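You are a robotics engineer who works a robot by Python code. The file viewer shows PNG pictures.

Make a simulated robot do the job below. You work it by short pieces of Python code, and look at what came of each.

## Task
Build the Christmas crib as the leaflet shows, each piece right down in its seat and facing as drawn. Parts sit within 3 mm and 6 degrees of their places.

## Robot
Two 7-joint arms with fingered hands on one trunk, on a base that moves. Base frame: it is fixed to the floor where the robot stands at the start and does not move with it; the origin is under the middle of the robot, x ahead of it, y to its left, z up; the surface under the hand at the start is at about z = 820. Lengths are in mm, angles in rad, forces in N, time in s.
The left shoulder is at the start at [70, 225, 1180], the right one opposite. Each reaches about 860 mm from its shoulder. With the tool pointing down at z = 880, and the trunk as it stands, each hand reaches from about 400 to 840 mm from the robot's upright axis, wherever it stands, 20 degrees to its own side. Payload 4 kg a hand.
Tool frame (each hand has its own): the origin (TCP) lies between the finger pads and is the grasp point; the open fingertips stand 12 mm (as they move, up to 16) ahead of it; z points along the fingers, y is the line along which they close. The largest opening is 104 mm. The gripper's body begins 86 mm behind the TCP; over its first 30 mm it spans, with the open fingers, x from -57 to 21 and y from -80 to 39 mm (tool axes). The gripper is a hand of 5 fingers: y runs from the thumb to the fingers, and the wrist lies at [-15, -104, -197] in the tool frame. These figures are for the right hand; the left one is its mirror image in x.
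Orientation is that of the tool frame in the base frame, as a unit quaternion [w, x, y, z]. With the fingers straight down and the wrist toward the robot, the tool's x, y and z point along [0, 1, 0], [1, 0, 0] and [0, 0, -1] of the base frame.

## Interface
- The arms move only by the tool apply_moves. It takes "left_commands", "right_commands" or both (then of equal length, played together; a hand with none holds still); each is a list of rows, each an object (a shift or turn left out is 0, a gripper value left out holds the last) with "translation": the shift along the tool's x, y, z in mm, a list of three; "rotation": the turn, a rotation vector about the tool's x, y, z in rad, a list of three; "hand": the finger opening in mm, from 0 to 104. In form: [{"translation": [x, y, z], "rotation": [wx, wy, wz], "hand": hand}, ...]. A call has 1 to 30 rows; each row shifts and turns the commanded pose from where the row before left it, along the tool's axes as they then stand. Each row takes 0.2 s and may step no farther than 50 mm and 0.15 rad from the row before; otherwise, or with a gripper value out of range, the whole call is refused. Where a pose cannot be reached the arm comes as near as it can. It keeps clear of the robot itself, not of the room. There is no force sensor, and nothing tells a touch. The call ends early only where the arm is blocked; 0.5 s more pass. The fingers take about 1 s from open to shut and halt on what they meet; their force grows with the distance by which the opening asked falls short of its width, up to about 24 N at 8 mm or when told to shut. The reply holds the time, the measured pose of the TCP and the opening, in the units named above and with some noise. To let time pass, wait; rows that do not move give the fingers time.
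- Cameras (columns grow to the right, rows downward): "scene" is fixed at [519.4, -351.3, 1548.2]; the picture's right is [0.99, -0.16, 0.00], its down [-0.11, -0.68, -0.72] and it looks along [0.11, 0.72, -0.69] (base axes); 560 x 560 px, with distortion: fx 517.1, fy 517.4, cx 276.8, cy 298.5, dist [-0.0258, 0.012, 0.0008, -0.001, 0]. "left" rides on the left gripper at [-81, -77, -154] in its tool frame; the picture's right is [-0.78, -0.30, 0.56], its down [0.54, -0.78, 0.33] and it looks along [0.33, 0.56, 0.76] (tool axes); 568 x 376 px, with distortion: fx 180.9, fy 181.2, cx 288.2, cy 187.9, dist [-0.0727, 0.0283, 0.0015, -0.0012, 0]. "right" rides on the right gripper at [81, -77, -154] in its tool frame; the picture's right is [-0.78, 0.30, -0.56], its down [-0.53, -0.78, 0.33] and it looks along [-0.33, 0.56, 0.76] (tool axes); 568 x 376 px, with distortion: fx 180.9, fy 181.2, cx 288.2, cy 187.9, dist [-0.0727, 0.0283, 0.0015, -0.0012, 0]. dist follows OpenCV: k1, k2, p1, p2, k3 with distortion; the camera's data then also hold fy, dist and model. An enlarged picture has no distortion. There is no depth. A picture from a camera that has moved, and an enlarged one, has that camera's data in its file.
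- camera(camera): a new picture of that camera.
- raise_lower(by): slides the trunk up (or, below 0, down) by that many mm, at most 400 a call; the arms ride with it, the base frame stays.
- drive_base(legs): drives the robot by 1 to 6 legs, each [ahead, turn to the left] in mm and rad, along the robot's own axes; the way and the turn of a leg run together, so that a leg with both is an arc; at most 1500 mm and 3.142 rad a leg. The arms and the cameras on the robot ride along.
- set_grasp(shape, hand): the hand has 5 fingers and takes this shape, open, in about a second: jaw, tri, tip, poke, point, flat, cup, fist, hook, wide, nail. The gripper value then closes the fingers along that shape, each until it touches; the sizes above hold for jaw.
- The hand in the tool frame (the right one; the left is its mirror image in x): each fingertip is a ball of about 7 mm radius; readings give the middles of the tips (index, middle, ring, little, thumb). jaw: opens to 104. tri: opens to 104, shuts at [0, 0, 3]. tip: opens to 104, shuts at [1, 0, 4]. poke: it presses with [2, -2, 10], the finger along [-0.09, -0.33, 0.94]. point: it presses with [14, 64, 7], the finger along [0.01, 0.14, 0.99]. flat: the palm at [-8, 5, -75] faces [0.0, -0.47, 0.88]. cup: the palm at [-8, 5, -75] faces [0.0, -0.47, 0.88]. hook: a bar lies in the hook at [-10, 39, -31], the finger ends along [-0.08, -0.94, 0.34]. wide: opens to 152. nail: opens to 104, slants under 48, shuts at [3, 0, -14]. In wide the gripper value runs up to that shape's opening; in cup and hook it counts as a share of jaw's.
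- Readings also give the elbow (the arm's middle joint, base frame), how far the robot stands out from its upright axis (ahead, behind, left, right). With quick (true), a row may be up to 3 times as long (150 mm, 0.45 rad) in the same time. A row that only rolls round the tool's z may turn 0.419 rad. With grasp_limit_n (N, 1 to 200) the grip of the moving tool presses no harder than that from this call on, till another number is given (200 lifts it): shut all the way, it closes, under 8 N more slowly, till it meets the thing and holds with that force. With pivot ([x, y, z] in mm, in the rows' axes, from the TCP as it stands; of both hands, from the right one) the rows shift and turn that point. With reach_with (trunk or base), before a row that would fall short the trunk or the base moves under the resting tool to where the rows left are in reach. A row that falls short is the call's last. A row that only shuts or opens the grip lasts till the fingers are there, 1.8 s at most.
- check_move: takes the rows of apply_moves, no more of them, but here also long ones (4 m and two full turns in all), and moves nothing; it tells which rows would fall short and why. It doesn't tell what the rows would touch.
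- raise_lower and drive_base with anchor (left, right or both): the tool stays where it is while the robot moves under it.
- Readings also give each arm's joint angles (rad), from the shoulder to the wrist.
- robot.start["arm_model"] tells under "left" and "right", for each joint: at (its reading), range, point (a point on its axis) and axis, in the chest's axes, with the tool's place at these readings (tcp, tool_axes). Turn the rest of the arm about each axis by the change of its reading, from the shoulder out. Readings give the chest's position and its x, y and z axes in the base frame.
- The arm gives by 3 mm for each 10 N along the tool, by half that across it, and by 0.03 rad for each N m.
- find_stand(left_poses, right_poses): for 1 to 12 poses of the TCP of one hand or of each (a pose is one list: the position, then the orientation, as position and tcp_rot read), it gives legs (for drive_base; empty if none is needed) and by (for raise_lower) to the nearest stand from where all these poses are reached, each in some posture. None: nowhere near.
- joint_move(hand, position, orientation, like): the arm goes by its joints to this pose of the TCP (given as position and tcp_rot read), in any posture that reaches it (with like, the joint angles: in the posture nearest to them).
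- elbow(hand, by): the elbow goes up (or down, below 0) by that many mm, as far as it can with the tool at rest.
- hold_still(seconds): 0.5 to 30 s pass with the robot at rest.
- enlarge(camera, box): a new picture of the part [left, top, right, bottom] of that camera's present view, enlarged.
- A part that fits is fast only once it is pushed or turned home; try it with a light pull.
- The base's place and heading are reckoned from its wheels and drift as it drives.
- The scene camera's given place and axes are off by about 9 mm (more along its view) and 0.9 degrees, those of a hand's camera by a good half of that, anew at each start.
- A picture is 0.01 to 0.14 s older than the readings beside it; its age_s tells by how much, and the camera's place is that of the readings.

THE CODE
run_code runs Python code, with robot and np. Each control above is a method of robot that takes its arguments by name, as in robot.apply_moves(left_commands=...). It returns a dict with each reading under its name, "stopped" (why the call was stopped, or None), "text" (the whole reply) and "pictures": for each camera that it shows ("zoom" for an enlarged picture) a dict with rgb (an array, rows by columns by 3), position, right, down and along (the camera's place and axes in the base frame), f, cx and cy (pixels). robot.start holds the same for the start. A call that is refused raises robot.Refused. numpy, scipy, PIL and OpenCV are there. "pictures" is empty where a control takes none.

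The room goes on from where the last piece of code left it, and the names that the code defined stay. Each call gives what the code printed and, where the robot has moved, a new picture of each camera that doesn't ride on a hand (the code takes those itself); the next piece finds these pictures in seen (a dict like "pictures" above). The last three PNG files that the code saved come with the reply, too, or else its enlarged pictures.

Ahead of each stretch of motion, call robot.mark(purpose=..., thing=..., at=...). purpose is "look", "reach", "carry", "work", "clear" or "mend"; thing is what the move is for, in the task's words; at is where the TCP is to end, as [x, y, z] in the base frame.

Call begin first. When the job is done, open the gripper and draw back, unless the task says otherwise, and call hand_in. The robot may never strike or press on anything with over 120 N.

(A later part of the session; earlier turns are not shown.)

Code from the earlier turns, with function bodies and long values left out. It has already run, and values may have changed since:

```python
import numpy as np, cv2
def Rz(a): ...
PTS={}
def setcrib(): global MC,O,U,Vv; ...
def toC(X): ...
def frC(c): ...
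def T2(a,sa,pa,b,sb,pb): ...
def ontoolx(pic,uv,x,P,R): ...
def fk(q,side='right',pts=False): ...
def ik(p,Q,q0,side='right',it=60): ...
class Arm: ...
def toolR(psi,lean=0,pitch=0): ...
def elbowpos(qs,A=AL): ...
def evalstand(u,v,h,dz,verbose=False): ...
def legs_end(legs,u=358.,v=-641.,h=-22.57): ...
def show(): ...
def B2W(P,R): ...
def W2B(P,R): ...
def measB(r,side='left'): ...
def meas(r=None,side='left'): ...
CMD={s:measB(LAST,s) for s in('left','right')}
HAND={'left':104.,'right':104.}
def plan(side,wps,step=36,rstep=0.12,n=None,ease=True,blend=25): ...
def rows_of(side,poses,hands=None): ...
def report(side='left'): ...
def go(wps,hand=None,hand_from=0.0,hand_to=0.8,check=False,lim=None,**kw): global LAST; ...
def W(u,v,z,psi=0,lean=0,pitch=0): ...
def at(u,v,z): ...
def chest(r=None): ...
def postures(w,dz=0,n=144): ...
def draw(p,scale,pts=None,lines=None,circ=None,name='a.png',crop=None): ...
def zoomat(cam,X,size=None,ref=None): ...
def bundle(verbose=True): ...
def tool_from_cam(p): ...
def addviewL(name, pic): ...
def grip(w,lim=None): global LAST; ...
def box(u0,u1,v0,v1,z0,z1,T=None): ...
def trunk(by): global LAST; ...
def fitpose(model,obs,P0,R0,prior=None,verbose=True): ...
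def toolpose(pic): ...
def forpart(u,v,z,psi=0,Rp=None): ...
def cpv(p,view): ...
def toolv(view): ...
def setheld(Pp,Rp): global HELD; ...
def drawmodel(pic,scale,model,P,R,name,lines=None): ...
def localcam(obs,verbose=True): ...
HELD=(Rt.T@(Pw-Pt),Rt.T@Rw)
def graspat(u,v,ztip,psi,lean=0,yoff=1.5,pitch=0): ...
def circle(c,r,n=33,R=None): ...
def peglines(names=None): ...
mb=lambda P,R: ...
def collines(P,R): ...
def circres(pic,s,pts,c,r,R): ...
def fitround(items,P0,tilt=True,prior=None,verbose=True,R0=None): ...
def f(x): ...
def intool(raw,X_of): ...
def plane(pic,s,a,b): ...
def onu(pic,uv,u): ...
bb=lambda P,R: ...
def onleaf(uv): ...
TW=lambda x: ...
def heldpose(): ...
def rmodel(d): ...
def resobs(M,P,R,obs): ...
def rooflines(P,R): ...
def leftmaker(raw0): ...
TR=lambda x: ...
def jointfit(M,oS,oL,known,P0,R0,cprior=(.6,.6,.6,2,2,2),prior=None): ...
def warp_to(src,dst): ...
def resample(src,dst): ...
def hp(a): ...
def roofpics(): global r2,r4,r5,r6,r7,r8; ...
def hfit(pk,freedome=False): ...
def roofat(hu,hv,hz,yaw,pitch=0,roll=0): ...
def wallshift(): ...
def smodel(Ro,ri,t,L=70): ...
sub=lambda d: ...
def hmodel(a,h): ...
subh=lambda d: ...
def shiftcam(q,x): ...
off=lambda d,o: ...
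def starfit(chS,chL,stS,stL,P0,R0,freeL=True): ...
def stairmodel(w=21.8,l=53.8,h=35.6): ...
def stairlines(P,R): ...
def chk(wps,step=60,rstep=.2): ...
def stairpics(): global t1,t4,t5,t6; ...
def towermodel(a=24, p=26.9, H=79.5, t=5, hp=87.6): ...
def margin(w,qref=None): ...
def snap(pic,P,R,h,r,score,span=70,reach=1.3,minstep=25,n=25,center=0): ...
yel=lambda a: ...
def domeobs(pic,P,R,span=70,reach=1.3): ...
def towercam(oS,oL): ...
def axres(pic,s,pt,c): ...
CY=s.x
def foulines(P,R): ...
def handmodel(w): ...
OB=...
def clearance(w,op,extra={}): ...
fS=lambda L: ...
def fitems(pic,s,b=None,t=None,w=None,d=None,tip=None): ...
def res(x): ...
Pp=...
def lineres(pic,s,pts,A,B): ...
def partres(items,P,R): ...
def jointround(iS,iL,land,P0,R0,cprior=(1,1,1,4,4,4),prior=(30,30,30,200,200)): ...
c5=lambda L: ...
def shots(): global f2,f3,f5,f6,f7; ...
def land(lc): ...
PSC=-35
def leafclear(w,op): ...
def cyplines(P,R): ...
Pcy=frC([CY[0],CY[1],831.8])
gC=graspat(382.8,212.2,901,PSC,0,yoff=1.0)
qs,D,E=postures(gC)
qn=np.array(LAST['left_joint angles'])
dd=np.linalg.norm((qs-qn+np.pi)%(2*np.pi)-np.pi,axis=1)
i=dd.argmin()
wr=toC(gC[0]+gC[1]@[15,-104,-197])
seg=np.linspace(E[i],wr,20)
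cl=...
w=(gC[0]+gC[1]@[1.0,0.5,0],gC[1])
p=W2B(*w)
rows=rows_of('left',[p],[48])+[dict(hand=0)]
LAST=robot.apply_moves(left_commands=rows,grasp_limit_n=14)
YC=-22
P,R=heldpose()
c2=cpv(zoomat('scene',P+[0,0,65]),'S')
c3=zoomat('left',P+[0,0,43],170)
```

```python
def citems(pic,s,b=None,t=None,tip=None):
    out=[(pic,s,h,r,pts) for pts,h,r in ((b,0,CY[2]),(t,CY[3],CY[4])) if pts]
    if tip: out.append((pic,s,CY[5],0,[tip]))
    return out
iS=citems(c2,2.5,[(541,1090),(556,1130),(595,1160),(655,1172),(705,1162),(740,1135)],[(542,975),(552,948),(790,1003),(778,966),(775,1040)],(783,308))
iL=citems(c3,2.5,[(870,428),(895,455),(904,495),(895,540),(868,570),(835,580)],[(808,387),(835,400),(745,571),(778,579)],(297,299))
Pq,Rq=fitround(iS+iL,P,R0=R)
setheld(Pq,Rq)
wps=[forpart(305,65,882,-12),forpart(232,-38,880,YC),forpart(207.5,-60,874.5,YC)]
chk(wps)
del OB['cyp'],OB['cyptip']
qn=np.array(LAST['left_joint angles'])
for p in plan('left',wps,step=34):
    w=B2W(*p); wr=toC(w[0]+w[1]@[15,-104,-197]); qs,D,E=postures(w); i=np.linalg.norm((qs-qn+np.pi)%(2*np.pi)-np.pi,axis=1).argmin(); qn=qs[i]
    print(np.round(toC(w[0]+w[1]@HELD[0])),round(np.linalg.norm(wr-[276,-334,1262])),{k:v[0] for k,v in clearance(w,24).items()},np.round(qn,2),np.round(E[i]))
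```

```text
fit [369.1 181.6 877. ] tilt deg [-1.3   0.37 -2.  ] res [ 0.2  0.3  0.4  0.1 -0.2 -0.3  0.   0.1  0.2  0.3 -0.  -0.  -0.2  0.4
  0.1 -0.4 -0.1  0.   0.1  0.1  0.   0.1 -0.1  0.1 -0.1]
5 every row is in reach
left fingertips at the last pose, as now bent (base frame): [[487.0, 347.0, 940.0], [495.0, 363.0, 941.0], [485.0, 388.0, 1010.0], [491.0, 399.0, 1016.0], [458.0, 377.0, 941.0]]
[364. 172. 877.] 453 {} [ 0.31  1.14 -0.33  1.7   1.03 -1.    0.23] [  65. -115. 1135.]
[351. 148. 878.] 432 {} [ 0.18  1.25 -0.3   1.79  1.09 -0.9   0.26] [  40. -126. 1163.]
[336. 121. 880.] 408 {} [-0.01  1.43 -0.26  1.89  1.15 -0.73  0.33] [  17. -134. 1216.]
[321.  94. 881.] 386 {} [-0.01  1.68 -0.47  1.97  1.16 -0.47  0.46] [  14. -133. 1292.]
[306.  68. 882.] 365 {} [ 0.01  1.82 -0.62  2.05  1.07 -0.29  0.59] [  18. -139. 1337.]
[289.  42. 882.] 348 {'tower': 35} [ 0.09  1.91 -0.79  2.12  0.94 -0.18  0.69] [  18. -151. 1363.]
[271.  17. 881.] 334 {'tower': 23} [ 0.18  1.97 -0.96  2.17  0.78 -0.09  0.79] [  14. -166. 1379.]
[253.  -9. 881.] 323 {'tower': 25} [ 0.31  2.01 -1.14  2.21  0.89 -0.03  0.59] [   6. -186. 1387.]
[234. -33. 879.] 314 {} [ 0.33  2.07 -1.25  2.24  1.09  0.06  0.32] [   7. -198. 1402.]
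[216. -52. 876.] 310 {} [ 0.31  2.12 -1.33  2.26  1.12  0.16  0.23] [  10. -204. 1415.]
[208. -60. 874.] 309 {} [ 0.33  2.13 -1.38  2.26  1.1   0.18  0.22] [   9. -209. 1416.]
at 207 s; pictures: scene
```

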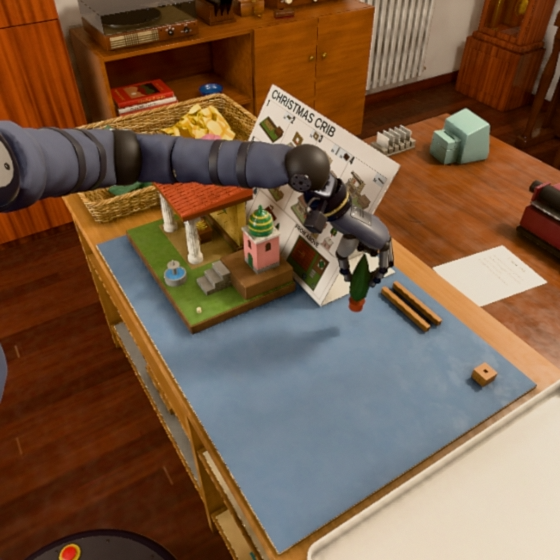

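```python
wps=[forpart(310,58,882,-12),forpart(235,-40,880,YC),forpart(207.5,-60,874.5,YC)]
go(wps,step=34)
def shots2():
    global c2,c3,c4,c5_
    c2=cpv(zoomat('scene',frC([207.5,-60,920])),'S')
    c3=zoomat('left',frC([200,-55,900]),230); c4=zoomat('left',frC([207.5,-60,868]),95)
P,R=heldpose(); shots2()
draw(c2,2.5,lines=cyplines(P,R)+peglines(['pTree']),name='a.png')
draw(c3,2.5,lines=cyplines(P,R),pts=[PTS[k] for k in PTS if k[0]=='S']+[PTS['gFR']],name='b.png')
draw(c4,2.5,name='c.png'); print(LAST['left_fingertips'])
```

```text
left TCP [206.2 -56.4 944.9] err [-0.9 -0.6 -1.6] rot err(mrad) [-1. -4. -2.] w 22.6 q [ 0.55  2.11 -1.52  2.26  0.54  0.1   0.73] elbow [ -13. -236. 1398.] chest z 1266.6 stop None
[[-8.5, 16.9, 3.9], [8.5, 15.6, 4.4], [25.4, -4.6, -64.8], [36.8, -6.0, -70.8], [-0.1, -22.0, 3.5]]
at 209 s; pictures: scene, a.png, b.png, c.png
```

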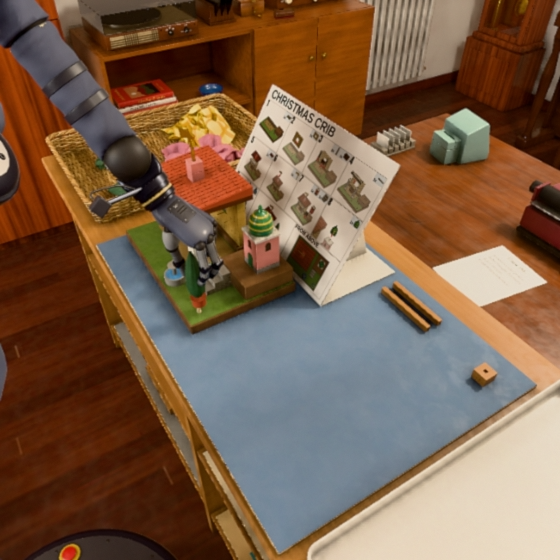

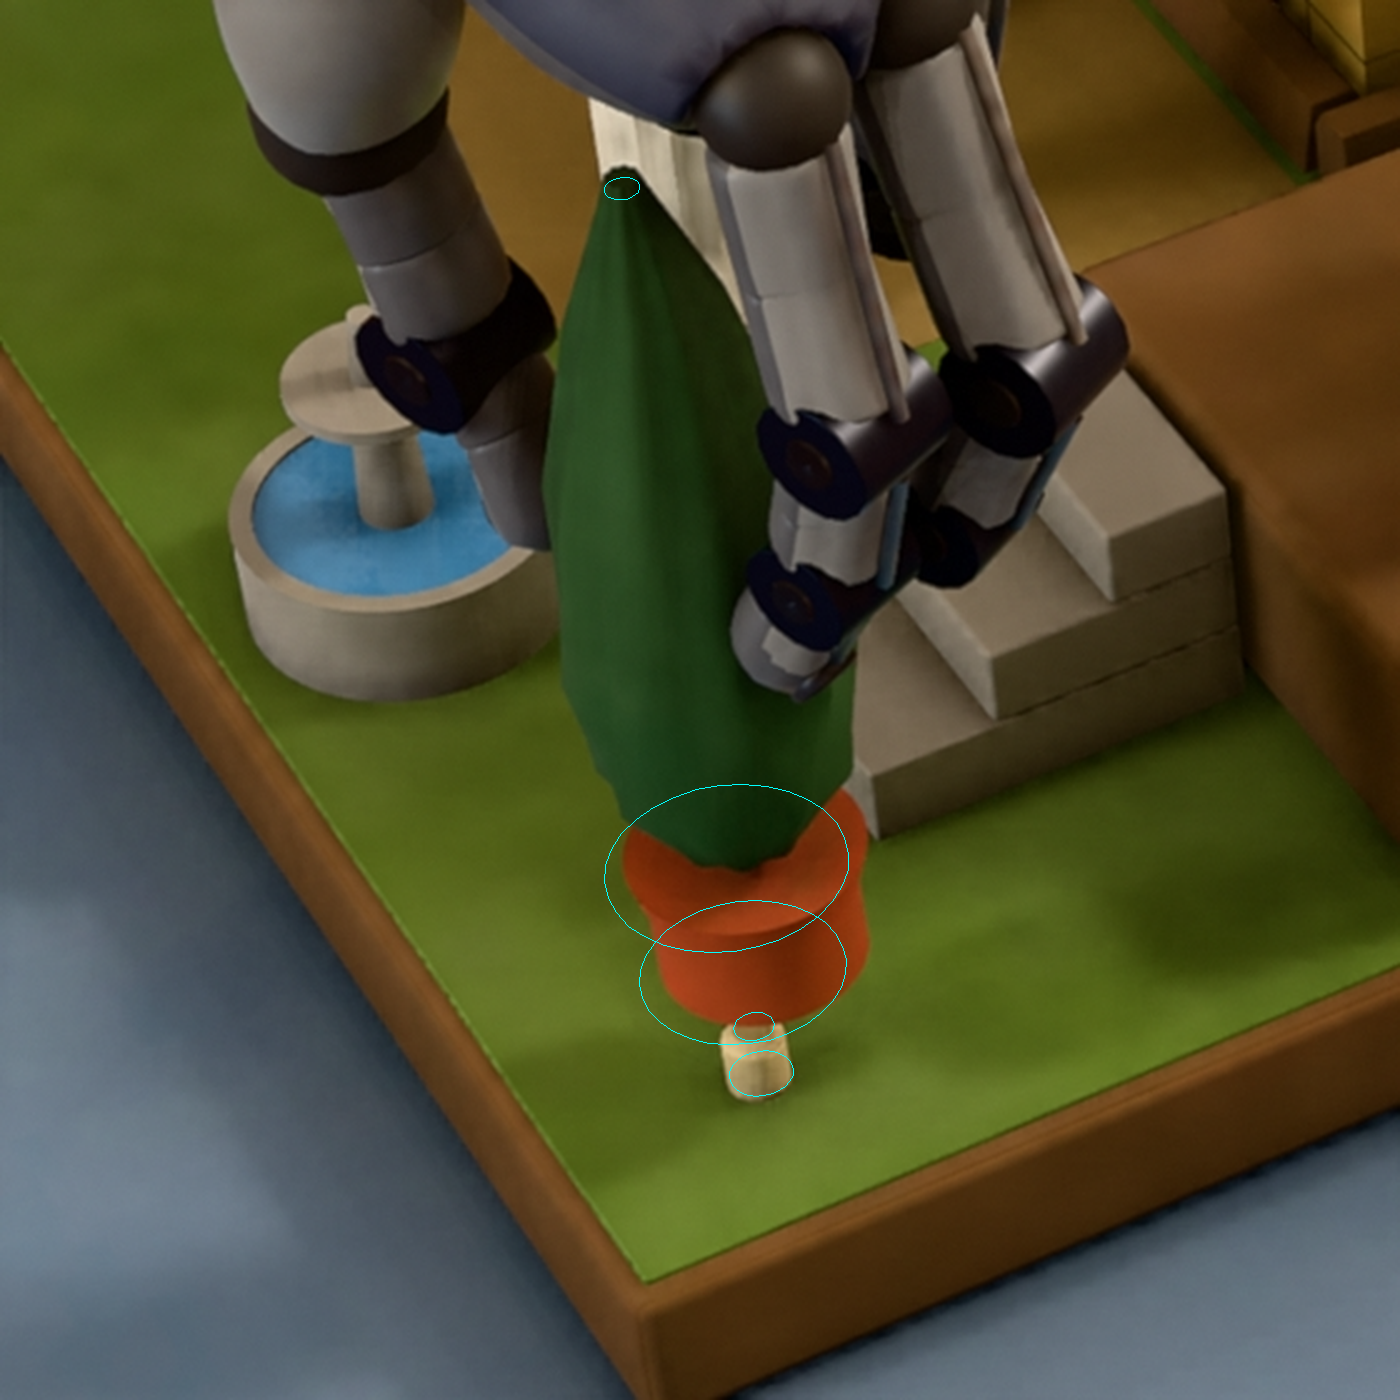

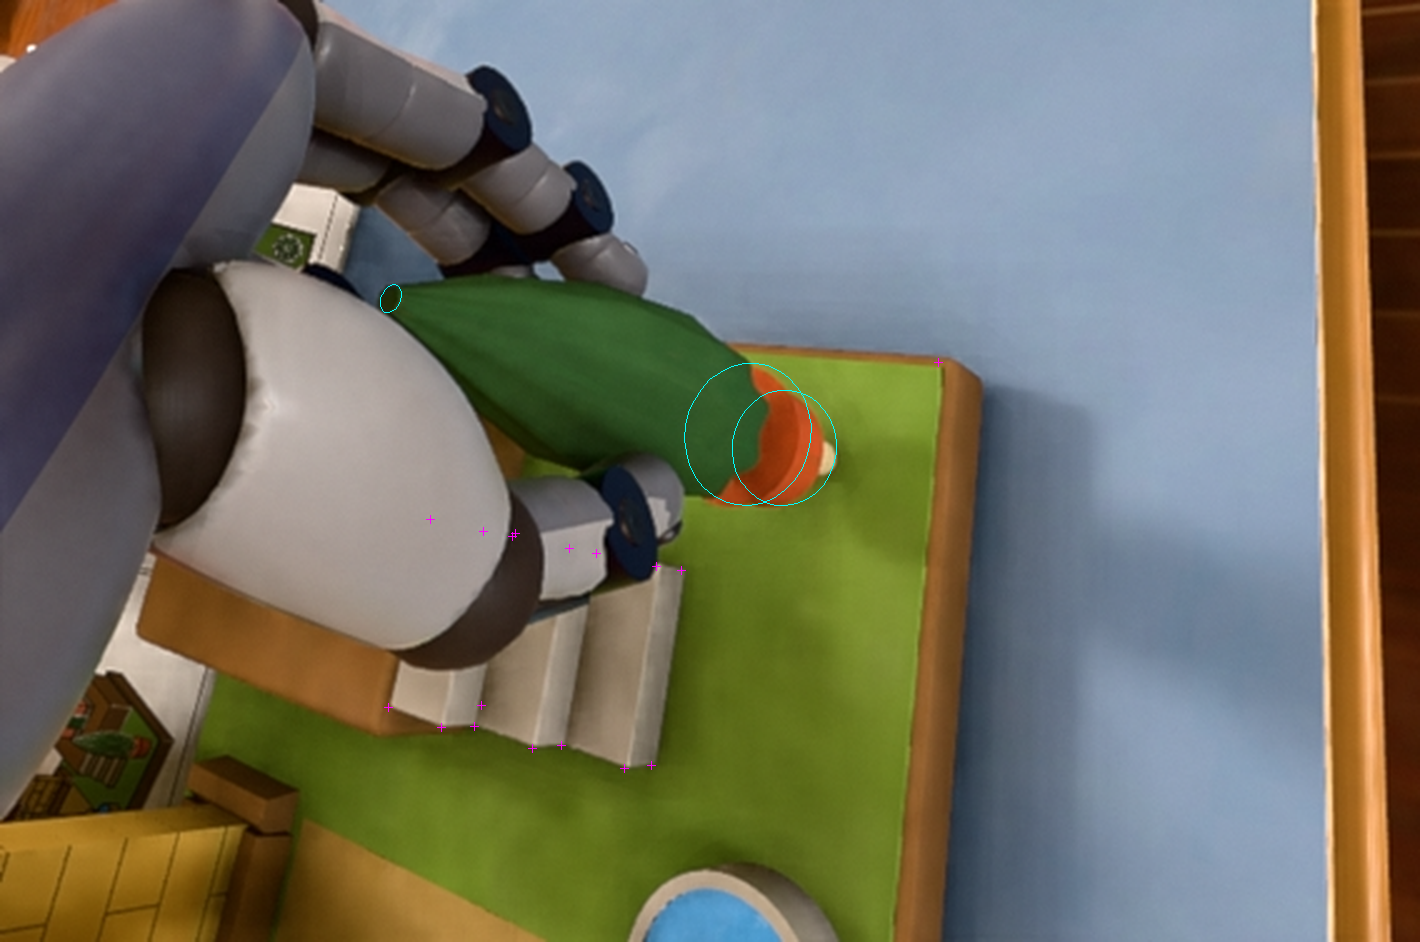

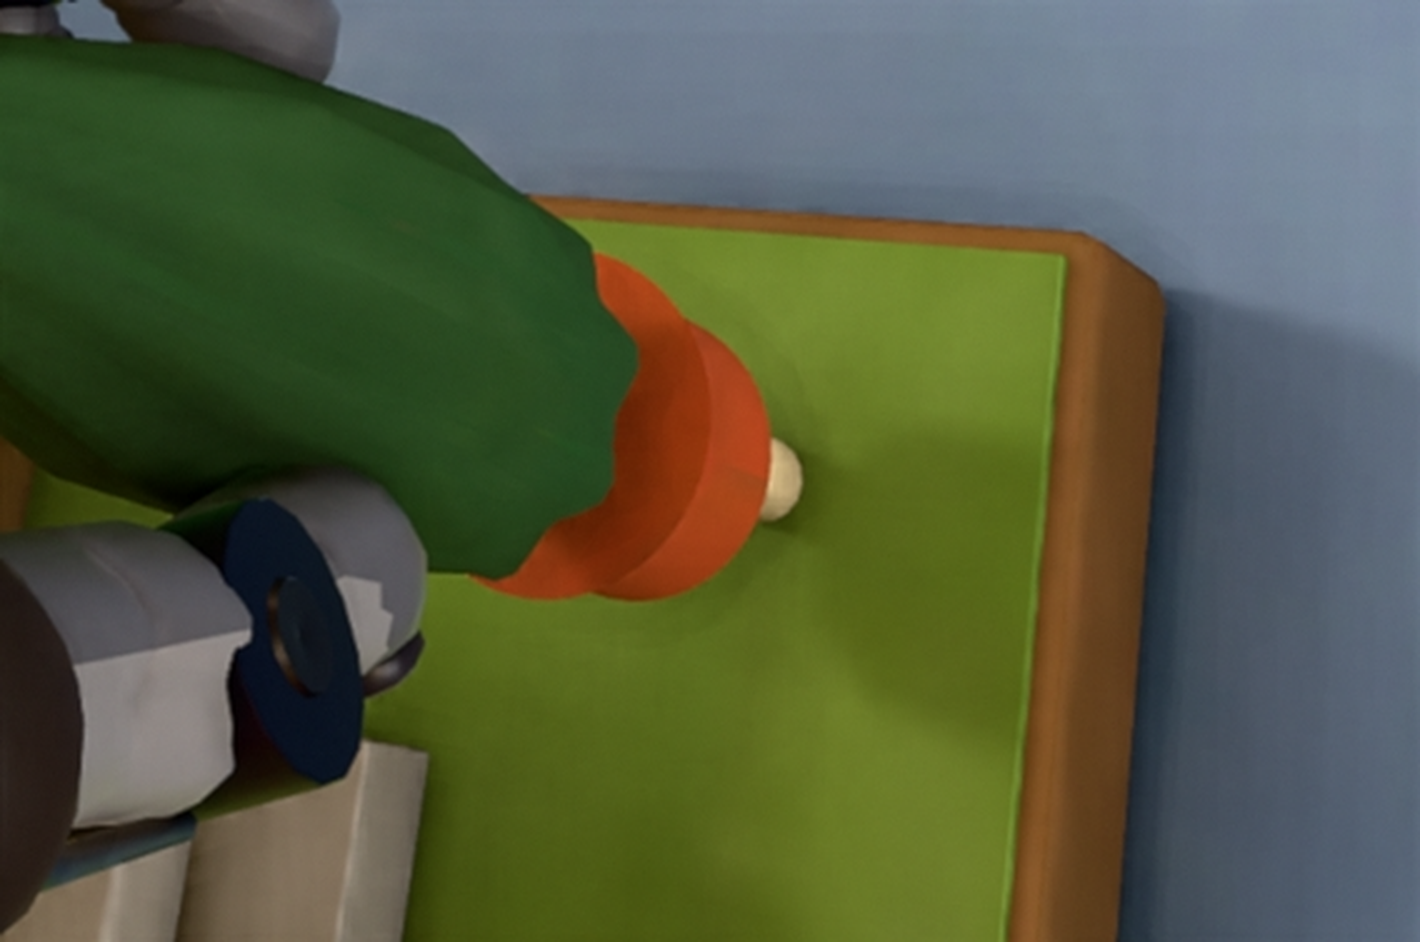

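```python
CY[2]=12.95; CY[4]=14.95
Pp2,_=fitround([(c2,2.5,0,4,[(727,1082),(738,1097),(756,1101),(778,1093),(791,1076)])],Pp,tilt=False,prior=[30,30,.05,.1,.1])
Ppeg=frC([207.5,-60.05,856.5])
iS=citems(c2,2.5,[(661,970),(680,1000),(720,1020),(765,1023),(815,1009),(850,983),(869,945)],[(623,855),(635,892),(675,925),(735,935),(795,923),(845,888),(867,840),(858,808),(842,790)],(622,178))
iL=citems(c4,2.5,[(700,327),(740,362),(763,405),(771,450),(764,505),(735,555),(690,588),(640,601),(600,595)],[(600,254),(645,274),(683,315),(705,365),(711,420),(700,480),(665,540),(615,582),(550,599),(500,592),(472,577)])+citems(c3,2.5,tip=(390,298))
def land(lc):
    a,b=lc(c4),lc(c3)
    return np.r_[2*circres(a,2.5,[(775,438),(793,452),(802,478),(796,505),(778,520)],Ppeg,4,MC),axres(a,2.5,(1060,256),frC([233.0,-87.1,856.5])),
      lineres(a,2.5,[(1033,600),(1002,938)],frC([0,-87.2,856.5]),frC([220,-87.1,856.5])),lineres(a,2.5,[(570,219),(820,237)],frC([233,-80,856.5]),frC([233,20,856.5])),
      .6*np.r_[axres(a,2.5,(428,755),PTS['Sf0R']),axres(b,2.5,(657,765),PTS['Sf0L']),axres(b,2.5,(626,767),PTS['Sf1L']),axres(b,2.5,(533,746),PTS['Sf2L']),axres(b,2.5,(389,707),PTS['Sb3L'])]]
Pq,Rq,lc=jointround(iS,iL,land,P,R)
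draw(c2,2.5,lines=cyplines(Pq,Rq)+[circle(Ppeg,4)],name='a.png',crop=(400,100,1100,1200))
draw(lc(c4),2.5,lines=cyplines(Pq,Rq)+[circle(Ppeg,4)],name='b.png')
```

```text
fit [207.9 -60.2 856.4] tilt deg [ 0. -0.  0.] res [-0.   0.   0.1 -0.1  0. ]
pose [206.6  -56.49 875.81] axis(deg) [ 0.18 -1.43] sd [0.11 0.09 0.17 2.09 2.47] cam [-0.8  0.   0.8 -2.4 -3.7  1.4]
[-0.  -0.2 -0.2 -0.1 -0.2 -0.2 -0.  -0.  -0.2  0.1  0.2  0.3 -0.  -0.1
 -0.3 -0.4  0.  -0.2]
[ 0.  -0.1 -0.1 -0.1  0.1  0.  -0.1 -0.1 -0.  -0.   0.1  0.  -0.  -0.1
 -0.1 -0.1 -0.  -0.   0.1 -0.   0.2 -0.1]
[ 1.1  0.7  0.3  0.1 -0.4  0.6 -1.2  0.  -0.   1.3  1.2  0.1  0.  -0.3
 -0.   0.3  0.1  0.5  0.1  0.6 -0.2]
at 209 s; pictures: a.png, b.png
```

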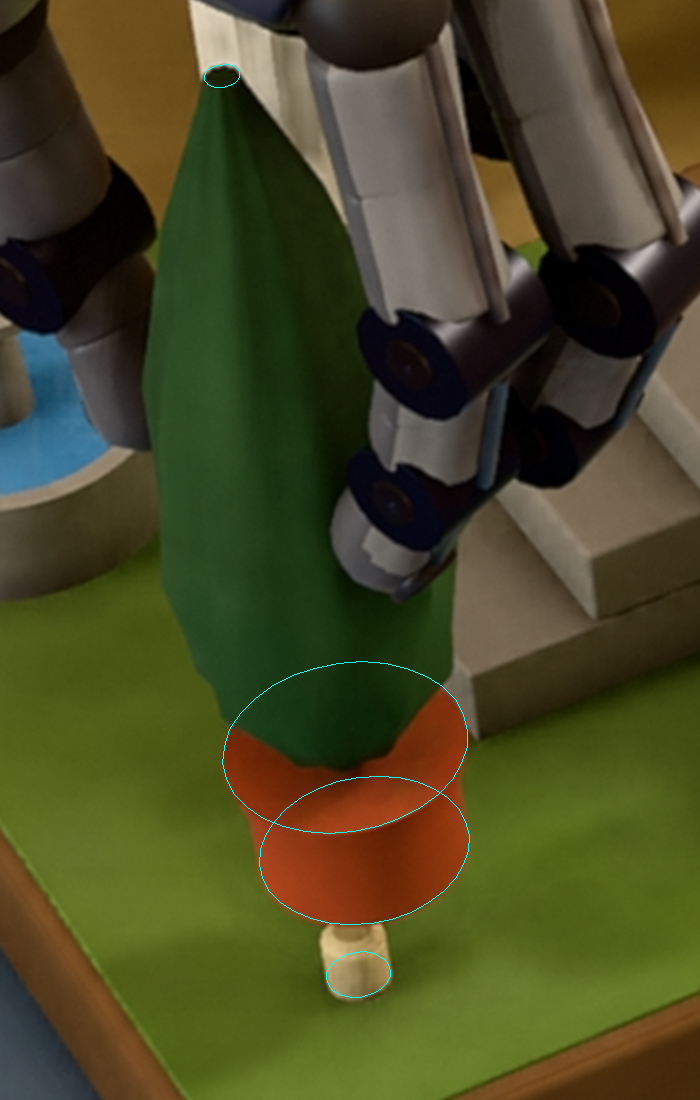

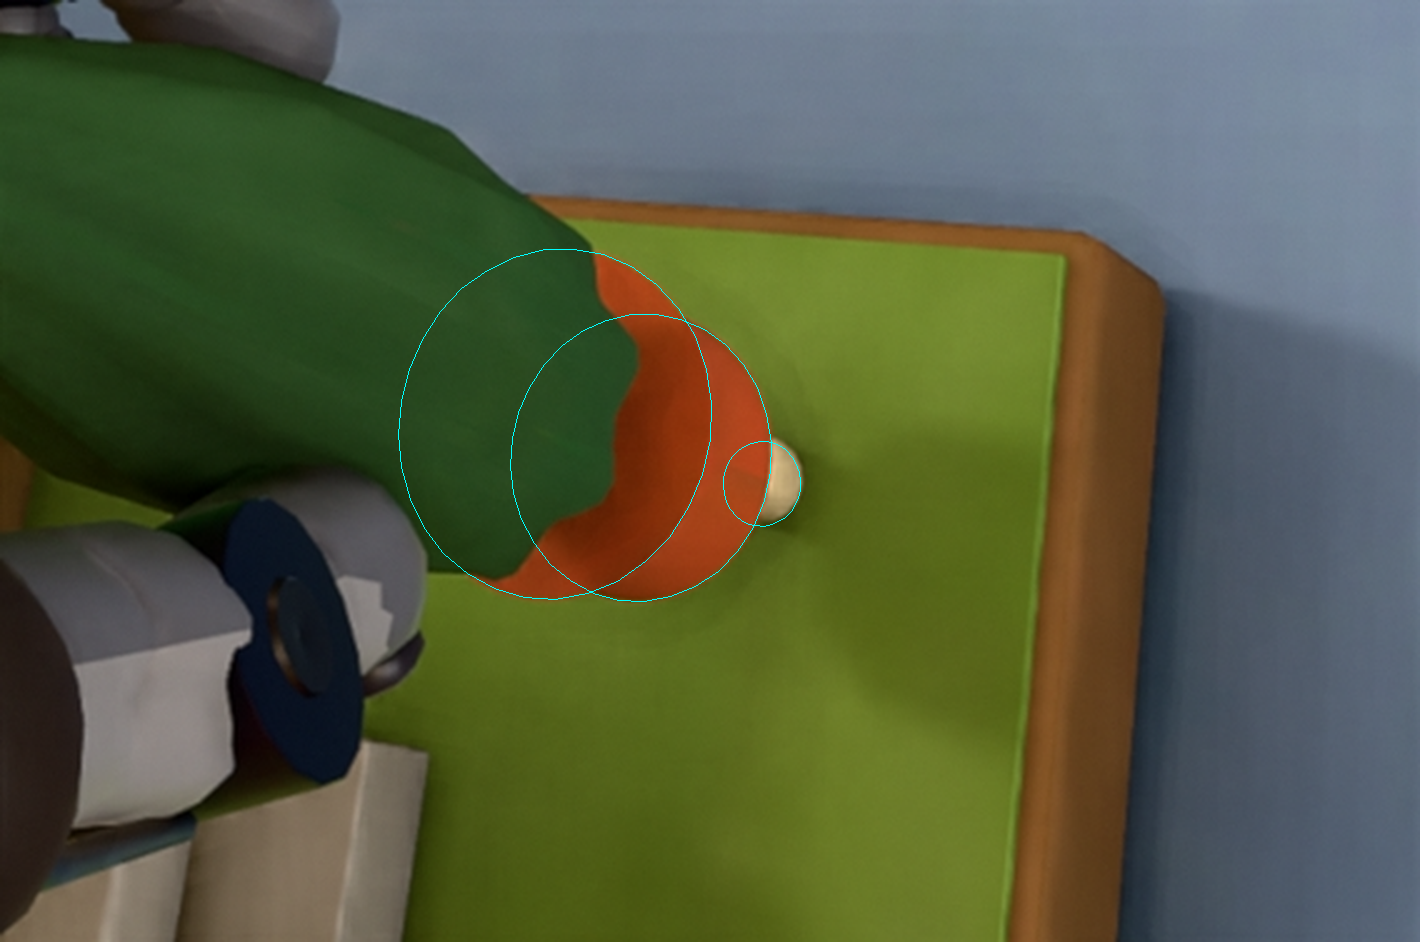

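```python
Ppeg=frC([207.95,-60.1,856.5])
def land(lc):
    a,b=lc(c4),lc(c3)
    return np.r_[2*circres(a,2.5,[(775,438),(793,452),(802,478),(796,505),(778,520)],Ppeg,4,MC),axres(a,2.5,(1060,256),frC([231.9,-87.3,856.5])),
      lineres(a,2.5,[(1033,600),(1002,938)],frC([0,-87.2,856.5]),frC([220,-87.1,856.5])),lineres(a,2.5,[(570,219),(820,237)],frC([231.9,-80,856.5]),frC([231.9,20,856.5])),
      .6*np.r_[axres(a,2.5,(428,755),PTS['Sf0R']),axres(b,2.5,(657,765),PTS['Sf0L']),axres(b,2.5,(626,767),PTS['Sf1L']),axres(b,2.5,(533,746),PTS['Sf2L']),axres(b,2.5,(389,707),PTS['Sb3L'])]]
Pq,Rq,lc=jointround(iS,iL,land,P,R)
setheld(Pq,Rq)
go([forpart(207.95,-60.1,868.2,YC)],n=3,ease=False,blend=.5)
P,R=heldpose(); shots2()
draw(c2,2.5,lines=cyplines(P,R),name='a.png')
draw(c3,2.5,name='b.png')
draw(c4,2.5,name='c.png'); print(LAST['left_fingertips'])
```

```text
pose [206.72 -56.54 875.93] axis(deg) [ 0.25 -1.49] sd [0.11 0.09 0.17 2.09 2.47] cam [-0.2 -0.5  0.4 -0.9 -2.   2. ]
[-0.1 -0.2 -0.2 -0.1 -0.2 -0.2 -0.  -0.  -0.2  0.1  0.2  0.2 -0.  -0.1
 -0.3 -0.3 -0.  -0.1]
[-0.  -0.1 -0.1 -0.   0.1  0.1 -0.1 -0.1 -0.1 -0.1  0.1  0.  -0.  -0.1
 -0.1 -0.1 -0.  -0.   0.  -0.1  0.  -0.1]
[ 0.3  0.1  0.1  0.4  0.2  0.7 -0.1  0.   0.   0.2  0.1 -0.   0.1 -0.4
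  0.1  0.2  0.2  0.4  0.2  0.4 -0.1]
left TCP [207.7 -57.6 937.3] err [-0.4 -0.1 -1.5] rot err(mrad) [ 1. -0. -2.] w 22.6 q [ 0.51  2.08 -1.5   2.24  0.54  0.11  0.74] elbow [ -10. -222. 1394.] chest z 1266.6 stop None
[[-8.5, 16.9, 3.9], [8.5, 15.6, 4.4], [25.4, -4.6, -64.8], [36.8, -6.0, -70.8], [-0.1, -22.0, 3.5]]
at 210 s; pictures: scene, a.png, b.png, c.png
```

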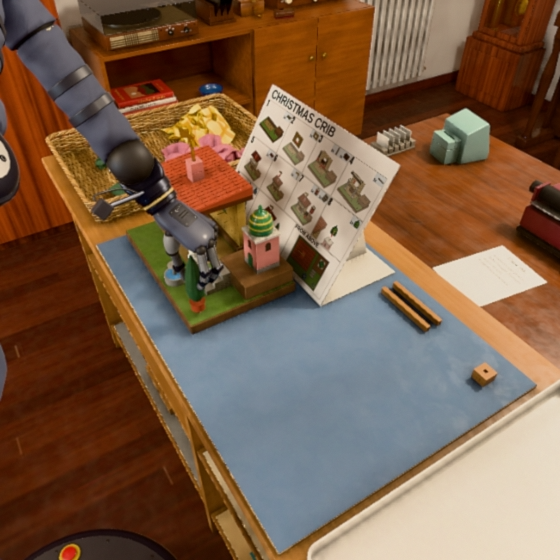

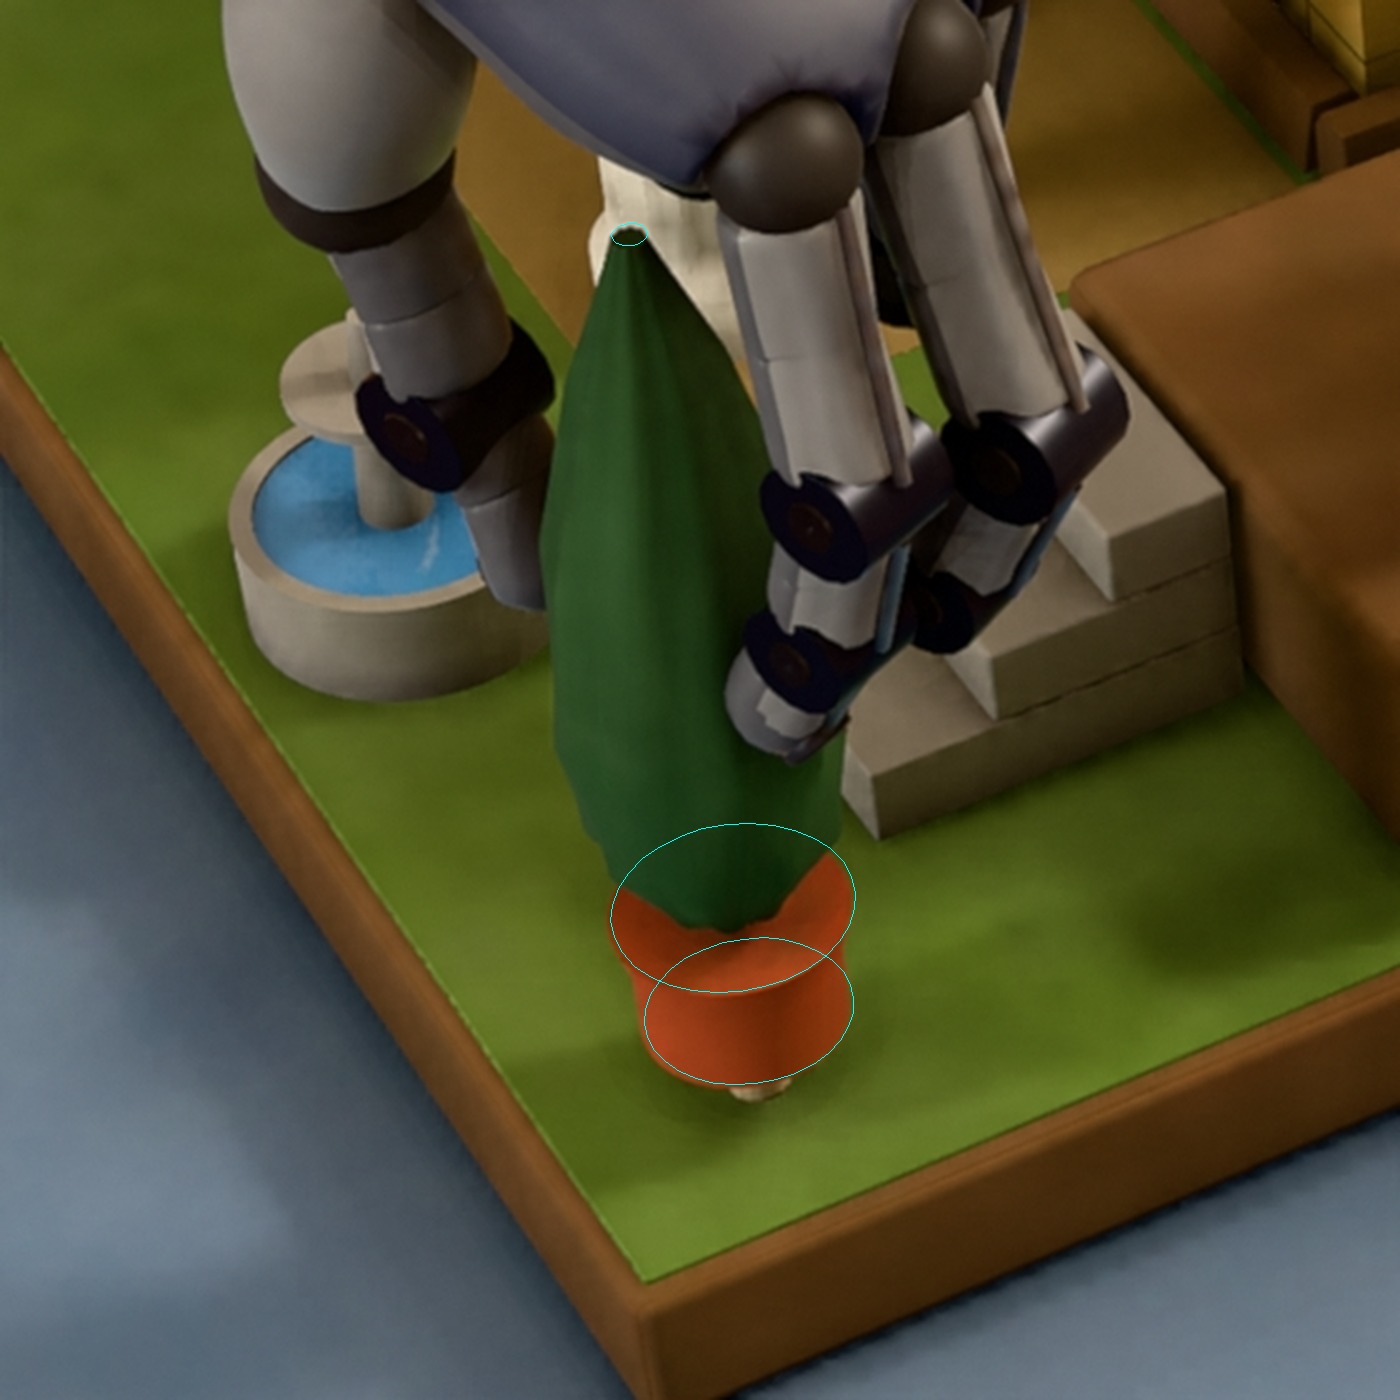

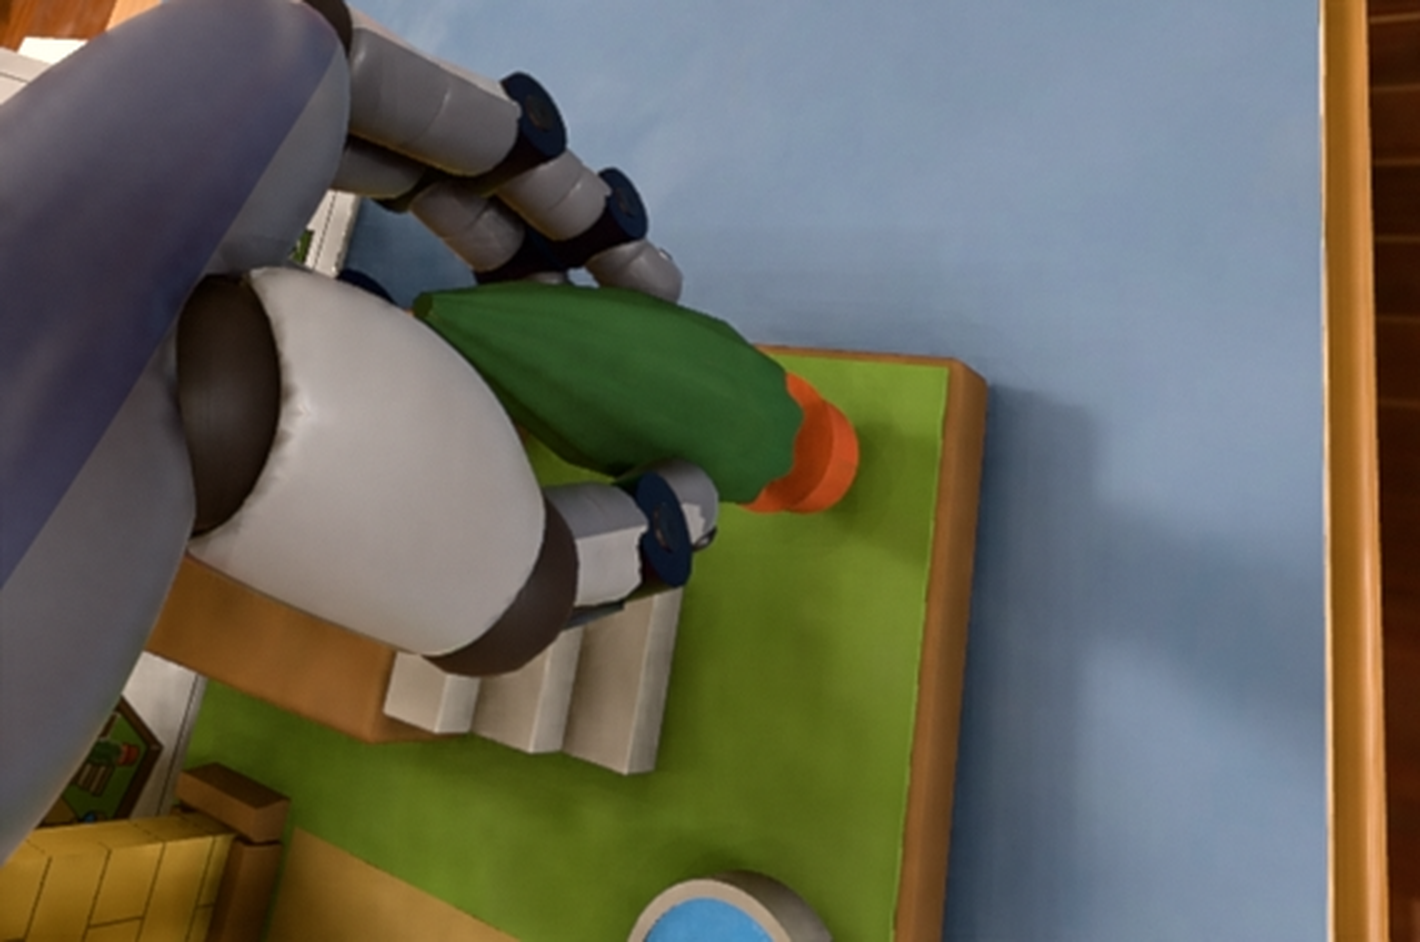

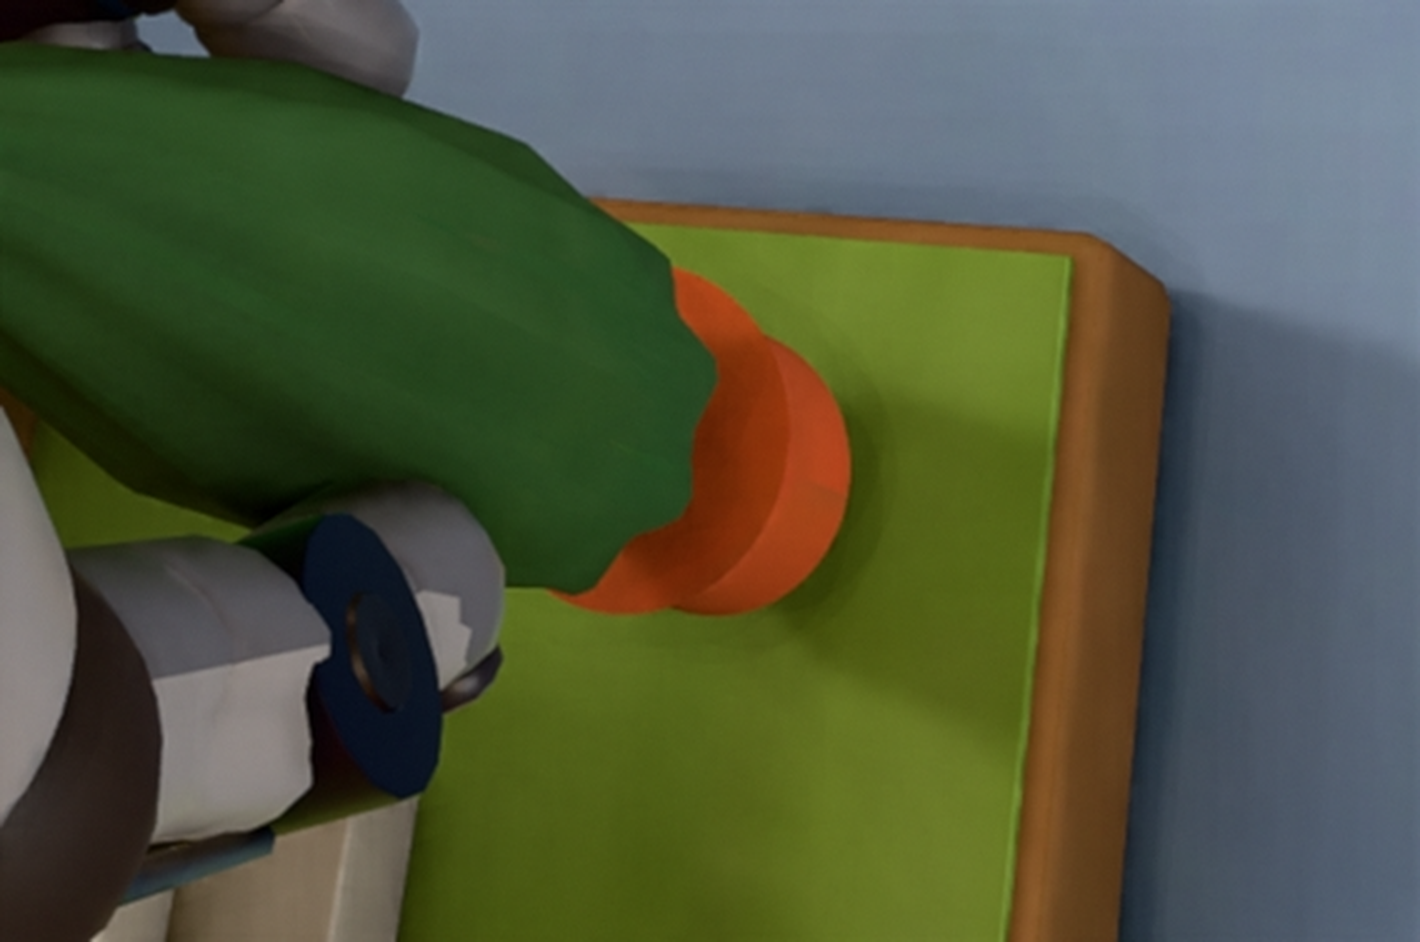

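```python
iS=citems(c2,2.5,[(641,1030),(660,1063),(700,1084),(745,1087),(795,1074),(832,1046),(850,1008)],[(608,915),(620,953),(660,986),(720,997),(780,985),(830,950),(852,900),(843,868),(829,852)],(629,237))
iL=citems(c4,2.5,[(779,342),(819,377),(842,420),(850,465),(843,520),(814,570),(769,603),(719,616),(679,610)],[(679,269),(724,289),(762,330),(784,380),(790,435),(779,495),(744,555),(694,597),(629,614),(579,607),(551,592)])+citems(c3,2.5,tip=(424,305))
def land(lc):
    a,b=lc(c4),lc(c3)
    return np.r_[axres(a,2.5,(1067,258),frC([231.9,-87.3,856.5]))-[.7,-.1],
      lineres(a,2.5,[(1036,600),(1002,938)],frC([0,-87.2,856.5]),frC([220,-87.1,856.5])),lineres(a,2.5,[(635,224),(850,240)],frC([231.9,-80,856.5]),frC([231.9,20,856.5]))-[.2,.1],
      .6*np.r_[axres(b,2.5,(655,770),PTS['Sf0L']),axres(b,2.5,(625,772),PTS['Sf1L']),axres(b,2.5,(530,752),PTS['Sf2L']),axres(b,2.5,(383,712),PTS['Sb3L'])]-[-.4,.1,.2,.2,.4,.2,.4,-.1]]
Pq,Rq,lc=jointround(iS,iL,land,P,R)
draw(c2,2.5,lines=cyplines(Pq,Rq)+[circle(Ppeg,4)],name='a.png',crop=(400,100,1100,1200))
draw(lc(c4),2.5,lines=cyplines(Pq,Rq)+[circle(Ppeg,4)],name='b.png')
```

```text
pose [207.42 -60.44 867.56] axis(deg) [0.12 0.18] sd [0.14 0.1  0.19 2.15 2.47] cam [-0.9 -0.6  0.7 -0.5 -1.5  2.8]
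[ 0.1  0.1  0.2  0.1 -0.  -0.2 -0.  -0.  -0.2  0.1  0.2  0.2 -0.1 -0.1
  0.1  0.1  0.1  0.1]
[-0.  -0.1 -0.1 -0.1  0.1  0.  -0.1 -0.  -0.  -0.   0.1  0.   0.  -0.
 -0.  -0.1 -0.  -0.   0.1 -0.   0.1  0. ]
[-0.2 -0.1 -0.  -0.1  0.1  0.1  0.1  0.1 -0.2  0.1 -0.1  0.  -0.   0.1]
at 210 s; pictures: a.png, b.png
```

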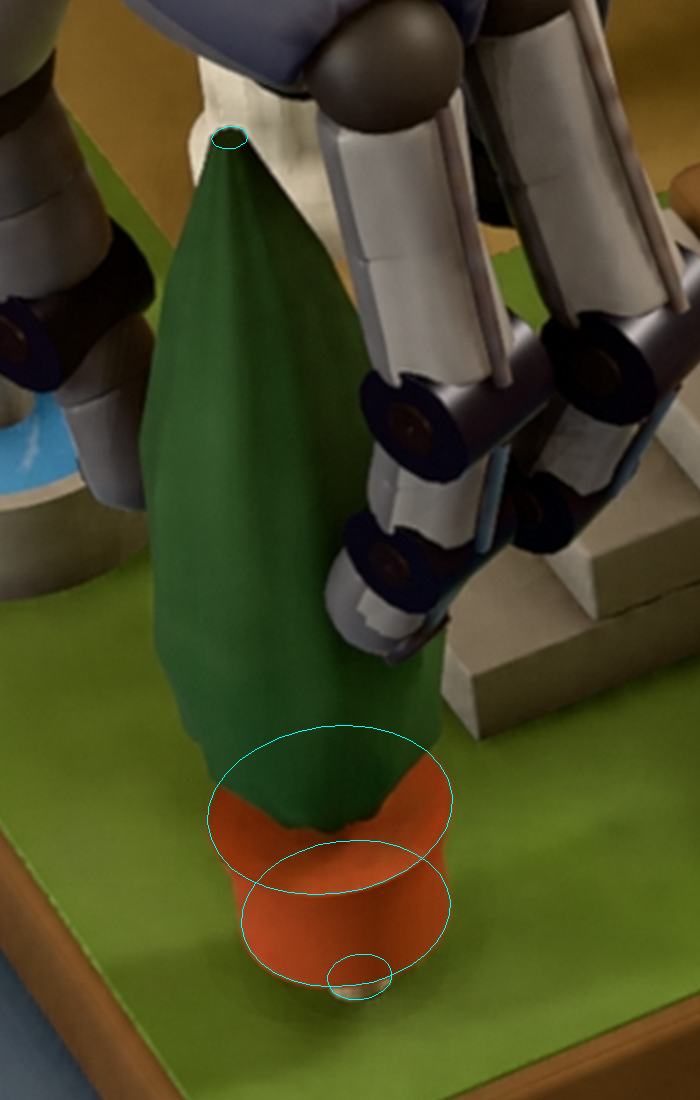

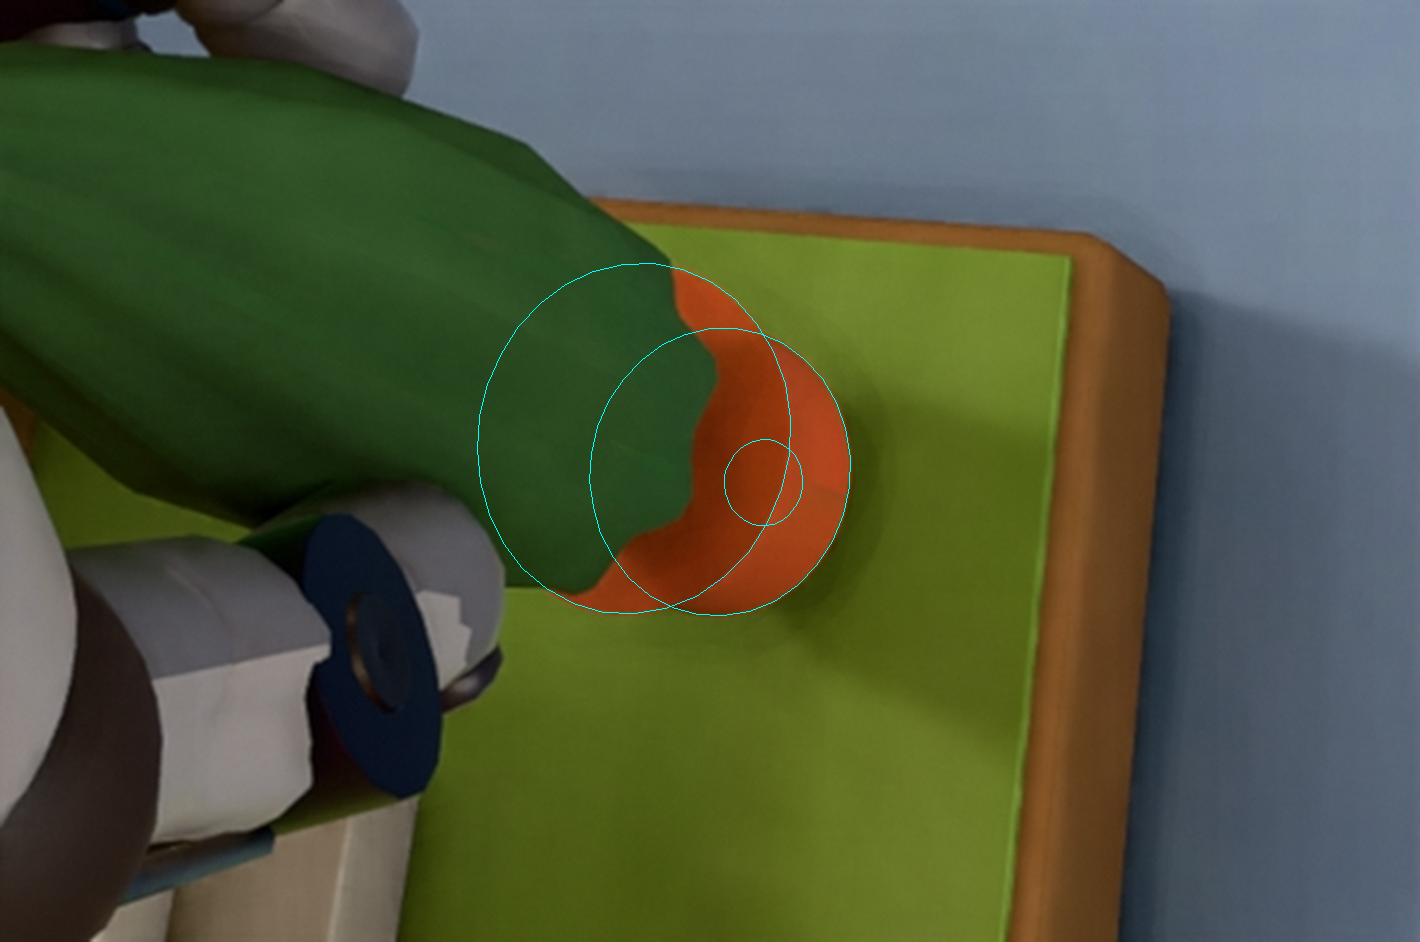

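```python
Ph,Rh=heldpose()
setheld(Pq,Rh)
go([forpart(207.9,-60.1,866.8,YC),forpart(207.9,-60.1,861.8,YC)],n=4,ease=False,blend=.5)
P,R=heldpose(); shots2()
draw(c2,2.5,lines=cyplines(P,R),name='a.png')
draw(c4,2.5,lines=cyplines(P,R),name='c.png'); print(LAST['left_fingertips'])
```

```text
left TCP [209.2 -58.6 931. ] err [ 0.7 -1.4 -2. ] rot err(mrad) [-1.  2. -2.] w 22.7 q [ 0.53  2.06 -1.52  2.23  0.54  0.09  0.73] elbow [ -16. -221. 1386.] chest z 1266.6 stop None
[[-8.5, 16.9, 3.9], [8.5, 15.6, 4.4], [25.4, -4.6, -64.8], [36.8, -6.0, -70.8], [-0.1, -22.0, 3.5]]
at 212 s; pictures: scene, a.png, c.png
```

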